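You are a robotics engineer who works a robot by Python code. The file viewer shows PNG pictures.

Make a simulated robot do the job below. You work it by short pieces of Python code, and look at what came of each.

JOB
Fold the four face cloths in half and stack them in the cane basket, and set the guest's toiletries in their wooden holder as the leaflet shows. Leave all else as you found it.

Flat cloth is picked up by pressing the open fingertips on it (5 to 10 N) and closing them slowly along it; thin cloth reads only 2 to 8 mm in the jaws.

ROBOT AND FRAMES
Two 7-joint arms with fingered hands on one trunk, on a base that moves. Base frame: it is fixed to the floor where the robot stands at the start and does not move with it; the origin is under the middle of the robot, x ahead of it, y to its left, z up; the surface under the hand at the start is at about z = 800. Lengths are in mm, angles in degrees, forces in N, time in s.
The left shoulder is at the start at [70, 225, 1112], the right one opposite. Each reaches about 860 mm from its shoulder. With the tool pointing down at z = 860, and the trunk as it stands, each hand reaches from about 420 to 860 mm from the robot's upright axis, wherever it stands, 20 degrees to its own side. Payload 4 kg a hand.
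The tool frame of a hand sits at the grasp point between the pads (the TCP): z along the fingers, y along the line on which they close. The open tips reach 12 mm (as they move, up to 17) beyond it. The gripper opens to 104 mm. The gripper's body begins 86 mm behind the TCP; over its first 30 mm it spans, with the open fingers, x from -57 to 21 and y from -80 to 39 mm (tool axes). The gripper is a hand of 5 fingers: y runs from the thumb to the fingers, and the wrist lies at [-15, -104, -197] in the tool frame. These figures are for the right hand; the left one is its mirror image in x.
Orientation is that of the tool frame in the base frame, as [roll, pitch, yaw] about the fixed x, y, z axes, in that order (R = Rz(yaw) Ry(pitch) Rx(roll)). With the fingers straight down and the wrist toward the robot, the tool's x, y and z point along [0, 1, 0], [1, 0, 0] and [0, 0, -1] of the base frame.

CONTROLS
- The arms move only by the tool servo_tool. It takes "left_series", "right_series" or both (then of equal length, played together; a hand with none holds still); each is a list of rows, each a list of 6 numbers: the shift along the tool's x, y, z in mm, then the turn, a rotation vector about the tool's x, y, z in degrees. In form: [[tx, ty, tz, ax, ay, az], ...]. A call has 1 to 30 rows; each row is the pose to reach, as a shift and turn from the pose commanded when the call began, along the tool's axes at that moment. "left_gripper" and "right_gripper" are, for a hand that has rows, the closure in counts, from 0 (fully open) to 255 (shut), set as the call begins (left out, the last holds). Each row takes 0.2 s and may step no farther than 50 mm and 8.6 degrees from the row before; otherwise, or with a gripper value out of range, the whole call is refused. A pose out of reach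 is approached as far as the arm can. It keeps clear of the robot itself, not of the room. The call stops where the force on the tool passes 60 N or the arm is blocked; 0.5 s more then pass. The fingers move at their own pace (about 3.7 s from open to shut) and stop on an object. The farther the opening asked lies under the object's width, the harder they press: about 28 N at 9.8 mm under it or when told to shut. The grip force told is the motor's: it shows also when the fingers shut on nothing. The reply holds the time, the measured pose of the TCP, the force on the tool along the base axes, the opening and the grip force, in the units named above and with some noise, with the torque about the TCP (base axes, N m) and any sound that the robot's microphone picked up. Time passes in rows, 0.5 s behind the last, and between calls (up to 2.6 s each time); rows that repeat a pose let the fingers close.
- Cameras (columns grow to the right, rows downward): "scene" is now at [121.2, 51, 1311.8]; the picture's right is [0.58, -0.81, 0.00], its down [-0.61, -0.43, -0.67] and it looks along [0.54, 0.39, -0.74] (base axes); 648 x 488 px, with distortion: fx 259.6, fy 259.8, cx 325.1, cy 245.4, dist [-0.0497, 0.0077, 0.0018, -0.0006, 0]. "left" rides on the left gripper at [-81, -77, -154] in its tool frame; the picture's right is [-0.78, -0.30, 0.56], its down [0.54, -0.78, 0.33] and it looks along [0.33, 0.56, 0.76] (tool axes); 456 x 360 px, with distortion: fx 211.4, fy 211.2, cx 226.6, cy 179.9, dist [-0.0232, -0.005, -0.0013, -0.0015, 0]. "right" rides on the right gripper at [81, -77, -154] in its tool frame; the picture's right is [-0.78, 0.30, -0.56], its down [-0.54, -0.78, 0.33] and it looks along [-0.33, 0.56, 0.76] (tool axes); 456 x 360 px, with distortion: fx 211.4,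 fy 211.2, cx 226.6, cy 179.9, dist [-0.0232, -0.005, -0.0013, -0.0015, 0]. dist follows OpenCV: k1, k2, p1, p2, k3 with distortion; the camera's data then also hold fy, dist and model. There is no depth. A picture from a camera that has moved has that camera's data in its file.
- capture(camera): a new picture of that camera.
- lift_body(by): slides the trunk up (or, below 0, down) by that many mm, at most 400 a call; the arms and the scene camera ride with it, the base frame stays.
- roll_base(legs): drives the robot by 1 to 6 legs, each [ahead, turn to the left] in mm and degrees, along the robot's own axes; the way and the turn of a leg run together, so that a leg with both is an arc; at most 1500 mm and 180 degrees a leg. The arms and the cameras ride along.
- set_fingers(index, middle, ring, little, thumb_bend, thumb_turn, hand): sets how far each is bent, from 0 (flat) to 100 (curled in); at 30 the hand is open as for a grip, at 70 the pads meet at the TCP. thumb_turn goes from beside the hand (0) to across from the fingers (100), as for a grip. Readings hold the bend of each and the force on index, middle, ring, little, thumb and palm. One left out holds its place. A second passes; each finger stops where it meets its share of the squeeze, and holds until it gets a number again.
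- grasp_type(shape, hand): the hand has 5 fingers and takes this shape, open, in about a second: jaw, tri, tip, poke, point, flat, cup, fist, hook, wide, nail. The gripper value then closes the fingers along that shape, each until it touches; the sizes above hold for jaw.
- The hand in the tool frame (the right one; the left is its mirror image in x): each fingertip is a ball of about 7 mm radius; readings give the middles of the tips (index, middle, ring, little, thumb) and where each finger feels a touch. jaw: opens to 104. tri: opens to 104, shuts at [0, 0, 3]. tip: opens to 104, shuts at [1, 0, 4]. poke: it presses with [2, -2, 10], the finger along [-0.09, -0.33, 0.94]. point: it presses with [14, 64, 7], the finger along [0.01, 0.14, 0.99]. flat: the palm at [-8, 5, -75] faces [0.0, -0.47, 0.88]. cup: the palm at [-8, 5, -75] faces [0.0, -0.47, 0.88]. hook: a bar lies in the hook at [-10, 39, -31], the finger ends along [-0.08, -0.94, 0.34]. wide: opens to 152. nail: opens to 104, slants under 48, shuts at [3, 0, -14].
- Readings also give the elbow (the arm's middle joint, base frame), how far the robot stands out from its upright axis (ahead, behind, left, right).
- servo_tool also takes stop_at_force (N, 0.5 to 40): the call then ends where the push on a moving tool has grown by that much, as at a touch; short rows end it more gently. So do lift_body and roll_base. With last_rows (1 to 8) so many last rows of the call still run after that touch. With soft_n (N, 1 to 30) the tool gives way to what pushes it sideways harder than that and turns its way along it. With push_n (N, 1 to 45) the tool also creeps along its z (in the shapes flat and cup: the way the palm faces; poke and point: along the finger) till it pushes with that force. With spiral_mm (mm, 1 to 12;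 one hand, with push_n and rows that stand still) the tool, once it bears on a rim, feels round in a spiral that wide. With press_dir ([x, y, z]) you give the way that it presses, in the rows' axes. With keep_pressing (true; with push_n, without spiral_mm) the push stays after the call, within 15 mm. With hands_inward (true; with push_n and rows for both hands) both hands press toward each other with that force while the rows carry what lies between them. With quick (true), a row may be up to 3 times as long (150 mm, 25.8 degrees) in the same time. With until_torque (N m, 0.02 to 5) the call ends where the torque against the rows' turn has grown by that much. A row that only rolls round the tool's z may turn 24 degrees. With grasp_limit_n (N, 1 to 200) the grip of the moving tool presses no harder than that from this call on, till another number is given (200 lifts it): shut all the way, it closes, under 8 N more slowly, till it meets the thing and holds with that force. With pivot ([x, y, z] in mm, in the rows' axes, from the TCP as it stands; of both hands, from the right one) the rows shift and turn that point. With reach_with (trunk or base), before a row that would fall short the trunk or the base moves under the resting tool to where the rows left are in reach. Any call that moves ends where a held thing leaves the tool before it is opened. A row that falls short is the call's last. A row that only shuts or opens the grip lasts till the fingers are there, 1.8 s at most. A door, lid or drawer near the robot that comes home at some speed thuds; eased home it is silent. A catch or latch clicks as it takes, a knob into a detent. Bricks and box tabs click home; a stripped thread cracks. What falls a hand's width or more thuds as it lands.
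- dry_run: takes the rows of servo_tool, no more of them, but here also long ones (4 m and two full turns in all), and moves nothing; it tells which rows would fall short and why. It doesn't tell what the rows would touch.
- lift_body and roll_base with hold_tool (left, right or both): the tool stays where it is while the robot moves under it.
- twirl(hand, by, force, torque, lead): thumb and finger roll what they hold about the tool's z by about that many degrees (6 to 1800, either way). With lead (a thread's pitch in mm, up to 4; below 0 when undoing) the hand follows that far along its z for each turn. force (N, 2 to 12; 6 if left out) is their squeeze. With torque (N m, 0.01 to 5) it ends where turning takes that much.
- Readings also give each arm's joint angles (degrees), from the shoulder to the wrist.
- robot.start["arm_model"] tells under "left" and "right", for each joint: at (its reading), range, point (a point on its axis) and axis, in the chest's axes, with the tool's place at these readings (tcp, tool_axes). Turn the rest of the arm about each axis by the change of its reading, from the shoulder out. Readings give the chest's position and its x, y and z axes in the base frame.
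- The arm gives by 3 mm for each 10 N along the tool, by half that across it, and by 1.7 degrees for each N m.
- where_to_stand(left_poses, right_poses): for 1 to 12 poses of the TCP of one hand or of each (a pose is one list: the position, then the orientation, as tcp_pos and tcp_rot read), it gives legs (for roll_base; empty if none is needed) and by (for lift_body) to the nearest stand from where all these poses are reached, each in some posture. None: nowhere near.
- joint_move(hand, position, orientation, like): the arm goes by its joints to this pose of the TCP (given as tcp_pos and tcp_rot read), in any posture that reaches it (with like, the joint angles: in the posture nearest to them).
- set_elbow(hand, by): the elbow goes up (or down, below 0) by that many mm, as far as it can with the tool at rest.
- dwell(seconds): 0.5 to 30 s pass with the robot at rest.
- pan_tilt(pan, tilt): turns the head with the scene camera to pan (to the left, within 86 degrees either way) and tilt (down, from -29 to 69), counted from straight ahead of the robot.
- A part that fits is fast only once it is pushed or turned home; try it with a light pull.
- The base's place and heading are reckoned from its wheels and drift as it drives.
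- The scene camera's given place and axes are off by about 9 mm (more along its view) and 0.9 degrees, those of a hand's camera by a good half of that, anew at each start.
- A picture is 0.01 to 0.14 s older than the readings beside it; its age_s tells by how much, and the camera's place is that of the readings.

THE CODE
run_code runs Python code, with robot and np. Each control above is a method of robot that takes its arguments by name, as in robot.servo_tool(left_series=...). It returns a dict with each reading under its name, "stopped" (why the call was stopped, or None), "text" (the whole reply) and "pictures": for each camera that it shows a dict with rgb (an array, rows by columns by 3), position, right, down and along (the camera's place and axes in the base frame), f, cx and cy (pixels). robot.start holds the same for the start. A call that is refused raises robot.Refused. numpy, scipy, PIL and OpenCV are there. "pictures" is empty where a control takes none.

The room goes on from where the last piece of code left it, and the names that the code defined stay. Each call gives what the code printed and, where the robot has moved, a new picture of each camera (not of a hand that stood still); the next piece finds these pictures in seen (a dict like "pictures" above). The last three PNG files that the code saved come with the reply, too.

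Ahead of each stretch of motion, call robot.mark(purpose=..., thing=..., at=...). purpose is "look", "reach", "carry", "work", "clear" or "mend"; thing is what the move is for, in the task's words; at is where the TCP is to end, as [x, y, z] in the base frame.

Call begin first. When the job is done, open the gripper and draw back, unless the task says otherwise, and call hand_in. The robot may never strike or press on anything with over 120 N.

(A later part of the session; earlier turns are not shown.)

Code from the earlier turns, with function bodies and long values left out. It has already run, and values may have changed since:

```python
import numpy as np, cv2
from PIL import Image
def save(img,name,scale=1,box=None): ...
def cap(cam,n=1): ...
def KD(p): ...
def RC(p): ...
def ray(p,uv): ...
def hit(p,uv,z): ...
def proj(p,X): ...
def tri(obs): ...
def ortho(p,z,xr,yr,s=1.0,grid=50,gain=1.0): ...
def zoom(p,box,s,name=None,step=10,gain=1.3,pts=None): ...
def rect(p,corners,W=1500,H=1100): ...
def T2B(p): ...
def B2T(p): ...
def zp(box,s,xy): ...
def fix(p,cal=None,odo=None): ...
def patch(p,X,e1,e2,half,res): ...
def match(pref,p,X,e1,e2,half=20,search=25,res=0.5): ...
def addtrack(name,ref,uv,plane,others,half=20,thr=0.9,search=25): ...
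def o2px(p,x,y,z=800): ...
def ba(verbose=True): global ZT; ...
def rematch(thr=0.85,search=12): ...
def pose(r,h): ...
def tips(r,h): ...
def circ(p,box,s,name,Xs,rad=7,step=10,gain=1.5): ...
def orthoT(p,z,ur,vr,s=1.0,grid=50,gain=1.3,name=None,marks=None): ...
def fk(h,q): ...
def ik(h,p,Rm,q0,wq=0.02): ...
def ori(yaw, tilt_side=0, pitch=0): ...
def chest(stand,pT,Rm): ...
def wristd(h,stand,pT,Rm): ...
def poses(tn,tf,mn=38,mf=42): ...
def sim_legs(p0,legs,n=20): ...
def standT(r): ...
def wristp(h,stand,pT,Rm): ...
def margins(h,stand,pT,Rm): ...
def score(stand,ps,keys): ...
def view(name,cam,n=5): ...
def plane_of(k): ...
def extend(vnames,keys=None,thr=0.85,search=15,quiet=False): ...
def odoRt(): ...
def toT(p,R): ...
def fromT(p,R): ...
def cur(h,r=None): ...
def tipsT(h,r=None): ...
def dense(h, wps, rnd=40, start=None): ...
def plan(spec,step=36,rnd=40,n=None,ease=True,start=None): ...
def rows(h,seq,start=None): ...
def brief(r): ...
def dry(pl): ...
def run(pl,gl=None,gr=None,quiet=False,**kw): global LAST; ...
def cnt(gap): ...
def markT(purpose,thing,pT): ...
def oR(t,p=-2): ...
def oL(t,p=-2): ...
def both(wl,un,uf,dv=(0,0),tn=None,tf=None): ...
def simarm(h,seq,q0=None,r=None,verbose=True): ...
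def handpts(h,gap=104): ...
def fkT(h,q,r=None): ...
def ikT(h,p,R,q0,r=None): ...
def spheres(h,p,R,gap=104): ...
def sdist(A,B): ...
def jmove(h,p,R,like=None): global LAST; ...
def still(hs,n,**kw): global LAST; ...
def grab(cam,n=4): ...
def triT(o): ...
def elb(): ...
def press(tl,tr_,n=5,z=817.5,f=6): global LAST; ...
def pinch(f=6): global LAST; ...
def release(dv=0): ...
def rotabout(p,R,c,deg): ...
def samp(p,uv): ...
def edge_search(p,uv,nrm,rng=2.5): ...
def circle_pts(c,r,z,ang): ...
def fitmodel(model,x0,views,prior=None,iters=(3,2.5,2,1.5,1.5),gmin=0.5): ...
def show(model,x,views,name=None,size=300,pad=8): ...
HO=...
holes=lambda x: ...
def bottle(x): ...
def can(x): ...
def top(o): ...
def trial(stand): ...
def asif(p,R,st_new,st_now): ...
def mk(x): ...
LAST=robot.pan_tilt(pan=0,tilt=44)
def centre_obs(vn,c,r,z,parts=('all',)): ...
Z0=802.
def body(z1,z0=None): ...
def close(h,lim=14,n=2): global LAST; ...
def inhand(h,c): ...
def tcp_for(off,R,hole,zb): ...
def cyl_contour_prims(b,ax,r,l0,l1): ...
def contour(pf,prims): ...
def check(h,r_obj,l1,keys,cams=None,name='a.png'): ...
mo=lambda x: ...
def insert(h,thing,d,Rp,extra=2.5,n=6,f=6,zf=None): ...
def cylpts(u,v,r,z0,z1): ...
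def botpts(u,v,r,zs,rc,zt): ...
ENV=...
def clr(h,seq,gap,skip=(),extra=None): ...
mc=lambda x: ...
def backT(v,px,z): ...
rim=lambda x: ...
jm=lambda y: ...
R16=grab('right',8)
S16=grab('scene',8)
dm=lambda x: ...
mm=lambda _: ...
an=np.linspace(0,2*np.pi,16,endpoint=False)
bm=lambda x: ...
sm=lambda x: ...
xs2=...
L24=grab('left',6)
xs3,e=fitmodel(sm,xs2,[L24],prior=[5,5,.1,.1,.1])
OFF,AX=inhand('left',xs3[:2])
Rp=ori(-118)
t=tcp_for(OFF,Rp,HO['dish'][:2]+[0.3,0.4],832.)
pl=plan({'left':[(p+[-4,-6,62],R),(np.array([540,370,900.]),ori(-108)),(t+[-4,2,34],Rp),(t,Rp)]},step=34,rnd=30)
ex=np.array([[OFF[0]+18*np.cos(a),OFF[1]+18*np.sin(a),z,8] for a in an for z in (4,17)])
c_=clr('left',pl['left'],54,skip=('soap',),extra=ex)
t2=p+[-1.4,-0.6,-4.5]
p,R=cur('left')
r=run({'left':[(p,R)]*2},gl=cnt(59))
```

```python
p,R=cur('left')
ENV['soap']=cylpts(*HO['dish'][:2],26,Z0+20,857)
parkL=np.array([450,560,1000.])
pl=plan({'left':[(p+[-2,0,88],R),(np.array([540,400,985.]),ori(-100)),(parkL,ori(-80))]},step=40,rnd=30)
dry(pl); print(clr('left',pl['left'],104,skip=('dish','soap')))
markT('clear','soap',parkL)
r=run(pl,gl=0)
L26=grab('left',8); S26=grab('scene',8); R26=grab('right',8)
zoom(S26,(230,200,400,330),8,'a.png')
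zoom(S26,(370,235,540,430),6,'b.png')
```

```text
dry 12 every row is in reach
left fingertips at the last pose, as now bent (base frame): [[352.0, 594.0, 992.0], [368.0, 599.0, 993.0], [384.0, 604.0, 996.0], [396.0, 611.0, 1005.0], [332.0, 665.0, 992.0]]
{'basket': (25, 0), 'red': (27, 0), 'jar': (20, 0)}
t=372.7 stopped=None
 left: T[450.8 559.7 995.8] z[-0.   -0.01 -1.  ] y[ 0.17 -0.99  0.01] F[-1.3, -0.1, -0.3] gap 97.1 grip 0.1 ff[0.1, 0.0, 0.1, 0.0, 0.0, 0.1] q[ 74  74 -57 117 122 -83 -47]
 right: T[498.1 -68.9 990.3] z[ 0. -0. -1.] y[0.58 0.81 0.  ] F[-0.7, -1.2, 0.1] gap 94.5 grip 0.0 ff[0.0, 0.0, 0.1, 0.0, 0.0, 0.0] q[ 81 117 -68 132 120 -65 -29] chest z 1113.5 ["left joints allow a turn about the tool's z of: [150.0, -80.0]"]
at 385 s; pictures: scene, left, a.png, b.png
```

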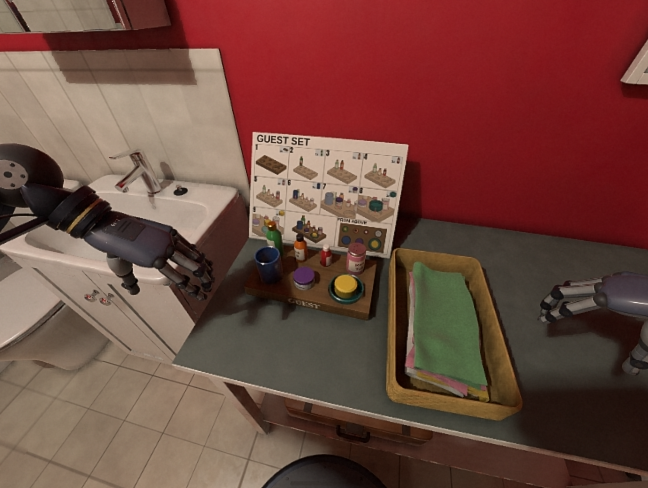

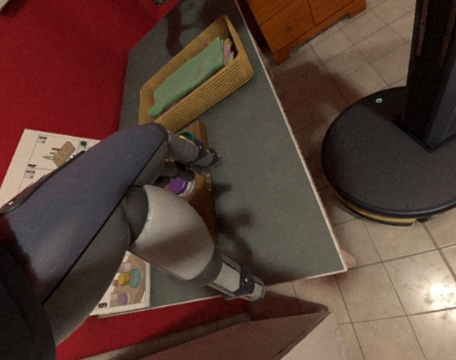

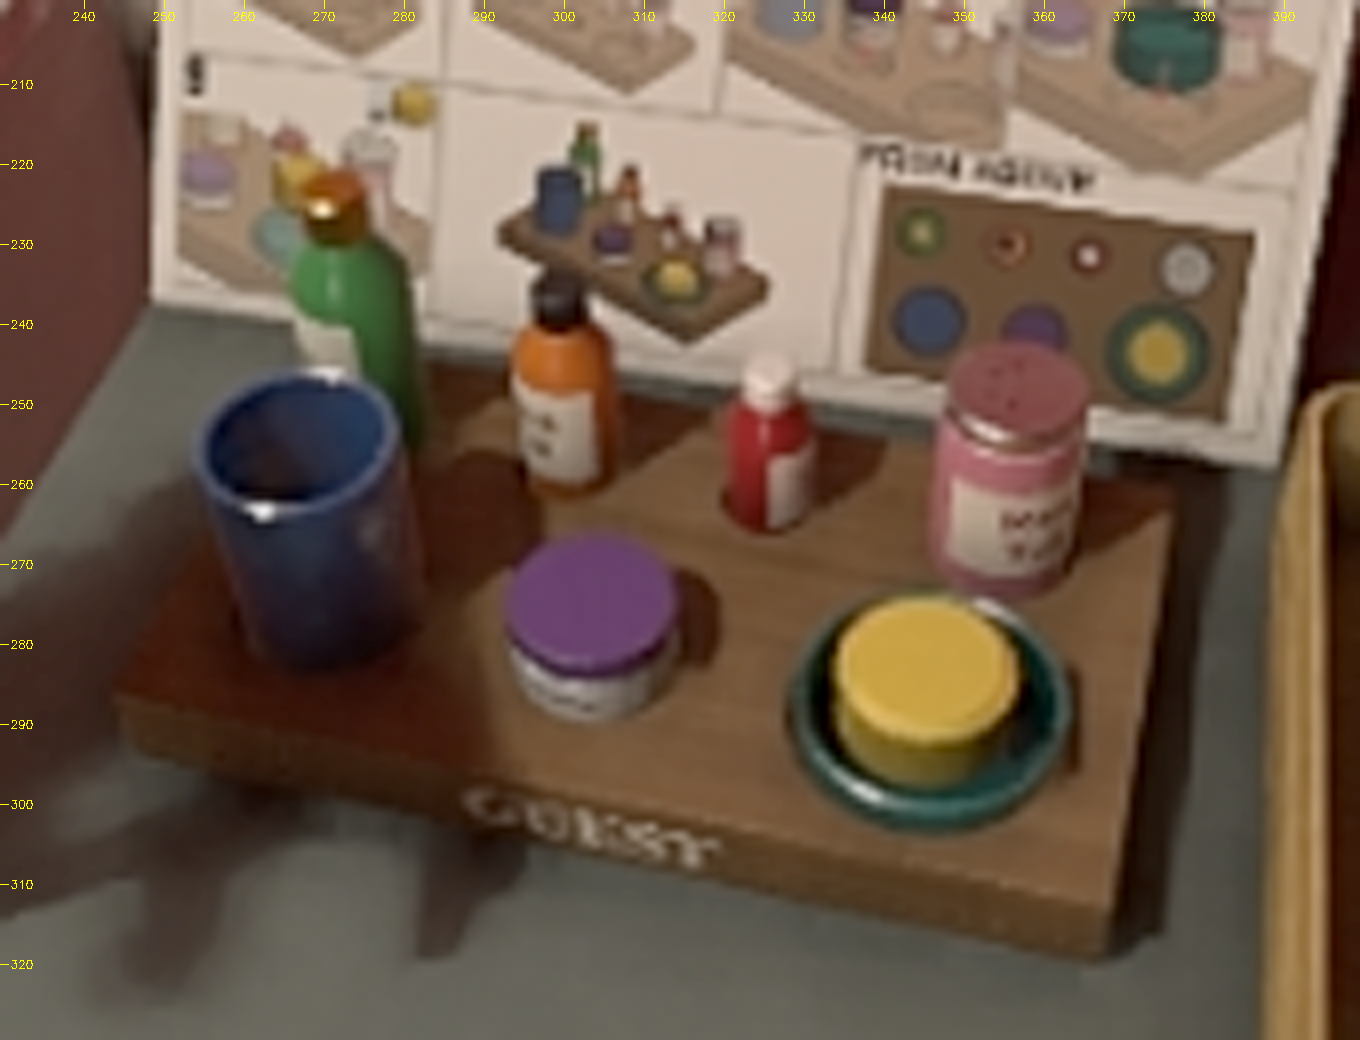

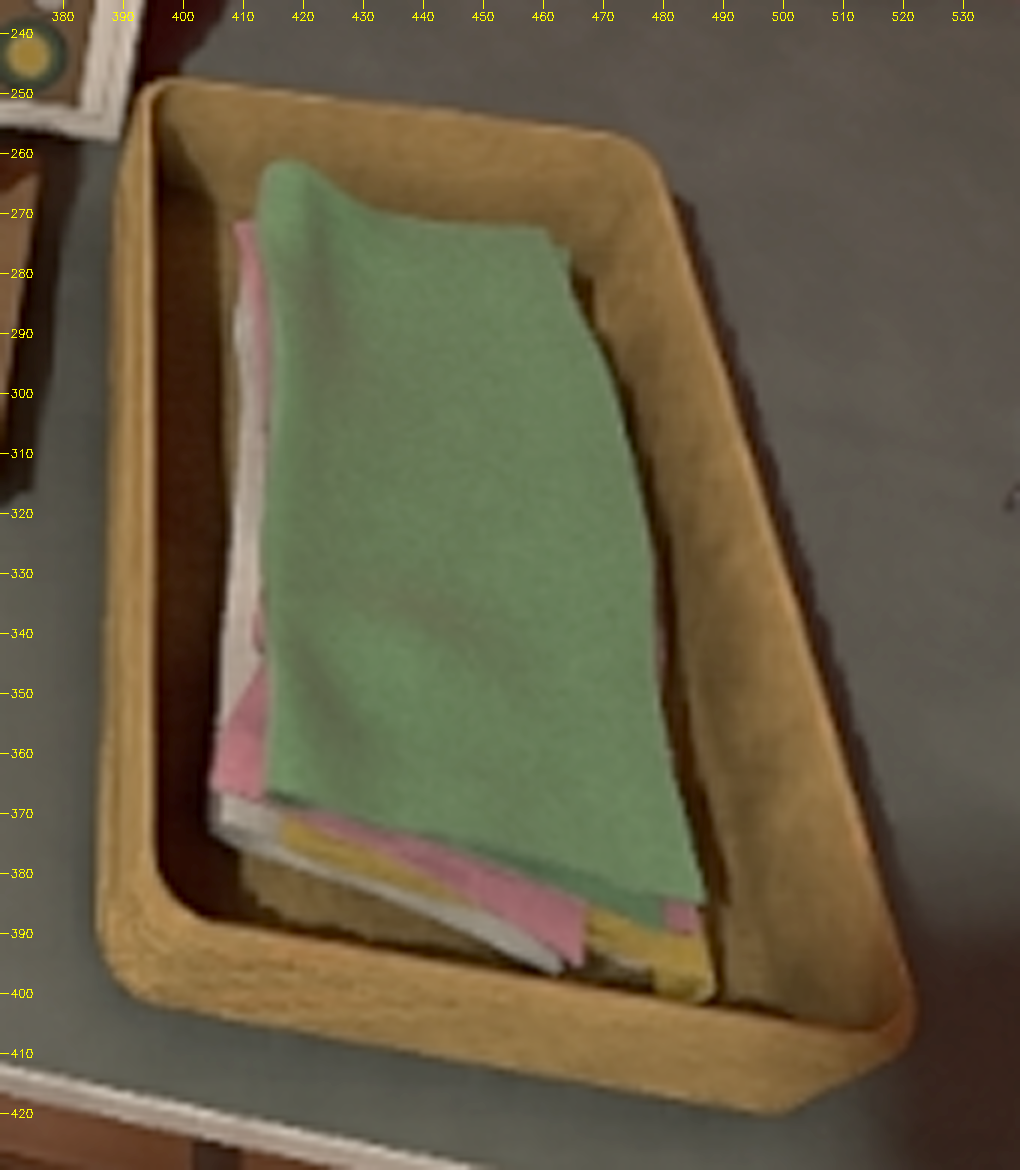

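```python
vs=[S26,R26]
exp={'green':(11,933.7),'orange':(9.5,906.7),'red':(8,890.5),'talc':(21.5,899),'cup':(26,899.5),'jar':(24.6,857.4),'dish':(36.9,842.2)}
mods=[]
for k,(rr,zt) in exp.items():
    kind='all' if k in('cup','dish') else 'far'
    m=lambda x,kind=kind:[('c',x[0],x[1],x[2],x[3],kind)]
    mods+=m([*HO[k][:2],rr,zt])
top=lambda x:[('c',x[0],x[1],26,x[2],'all')]
y,e=fitmodel(top,[634,291.5,853],[S26,R26],prior=[4,4,5]); print('soap bevel',y.round(1),e,'-> bottom',y[2]-24.8)
mods+=top(y)
Image.fromarray(show(lambda _:mods,None,vs,None,size=800,pad=10)).save('a.png')
# dish floor height from the earlier views
ims=[show(lambda _:[('c',853.1,62.6,36.5,z,'far'),('c',853.1,62.6,36.9,832.5,'all')],None,[v],None,size=400,pad=4) for v in (R16,S16) for z in (806,814,819,823)]
Image.fromarray(np.vstack([np.hstack(ims[:4]),np.hstack(ims[4:])])).save('b.png')
zoom(L26,(130,10,290,150),6,'c.png')
```

```text
soap bevel [635.5 292.6 853.6] 0.25954297301093265 -> bottom 828.7531028907914
at 385 s; pictures: a.png, b.png, c.png
```

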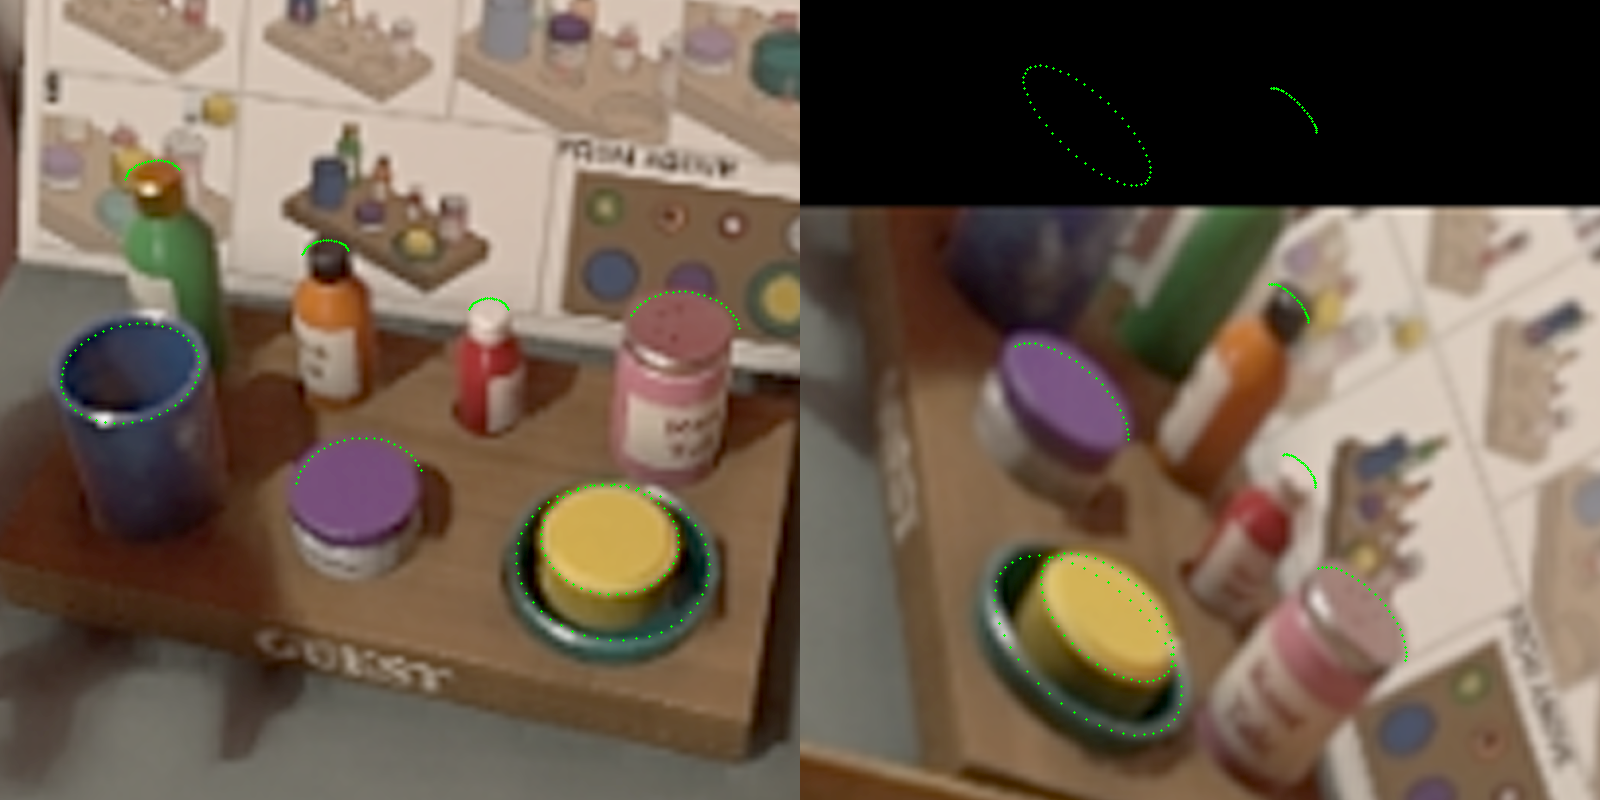

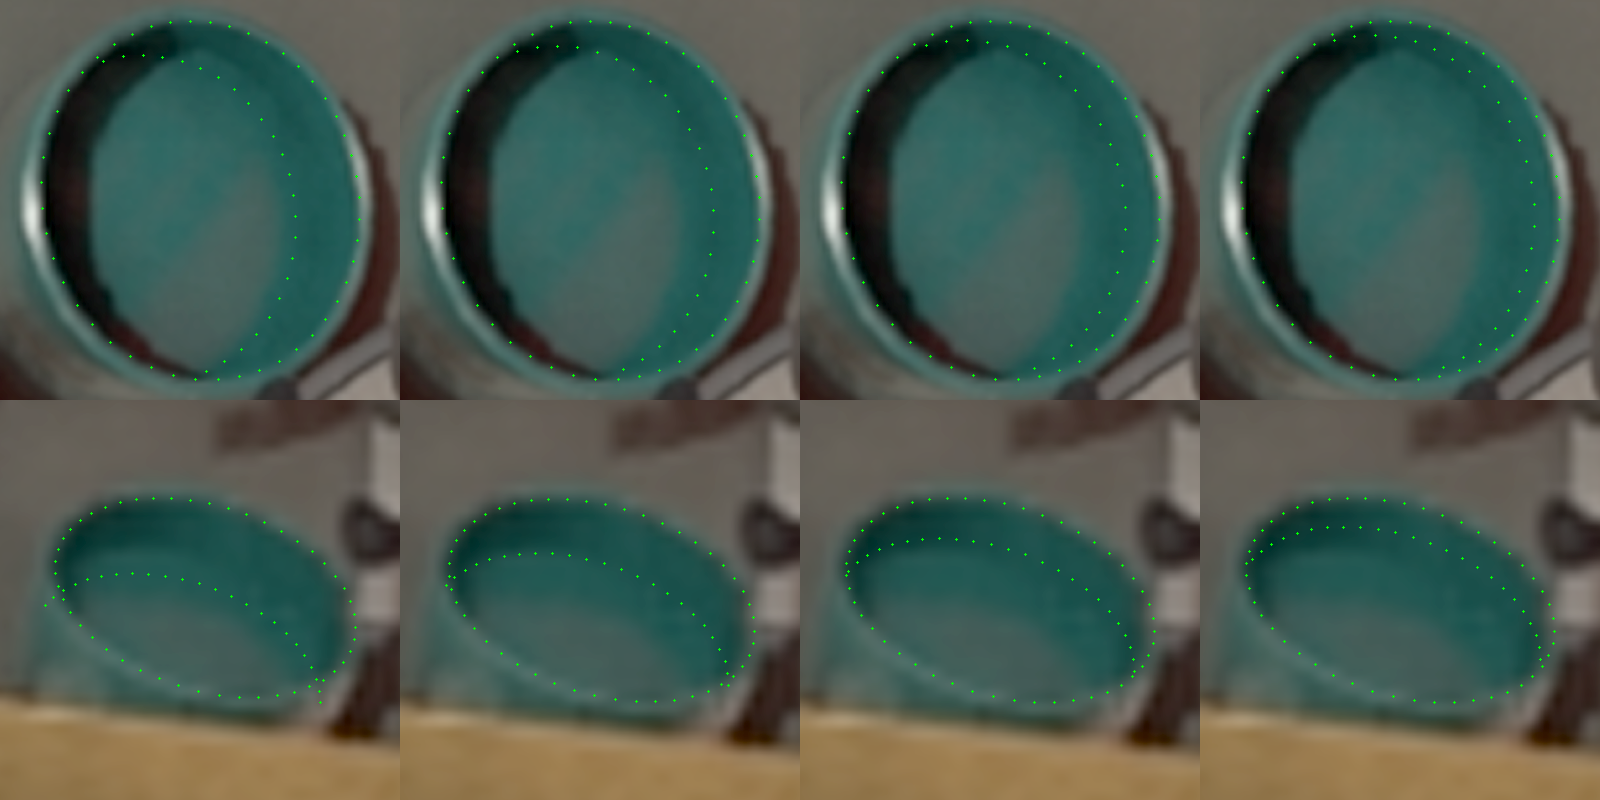

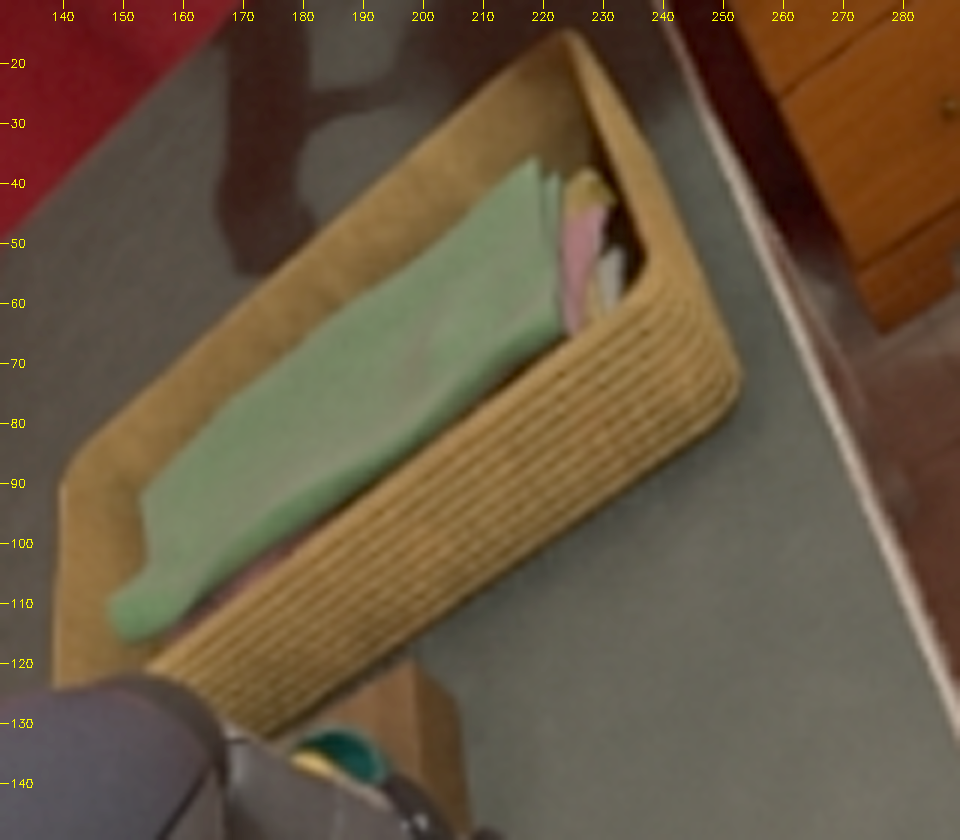

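Request:
hand_in()

```text
Handed in.
```

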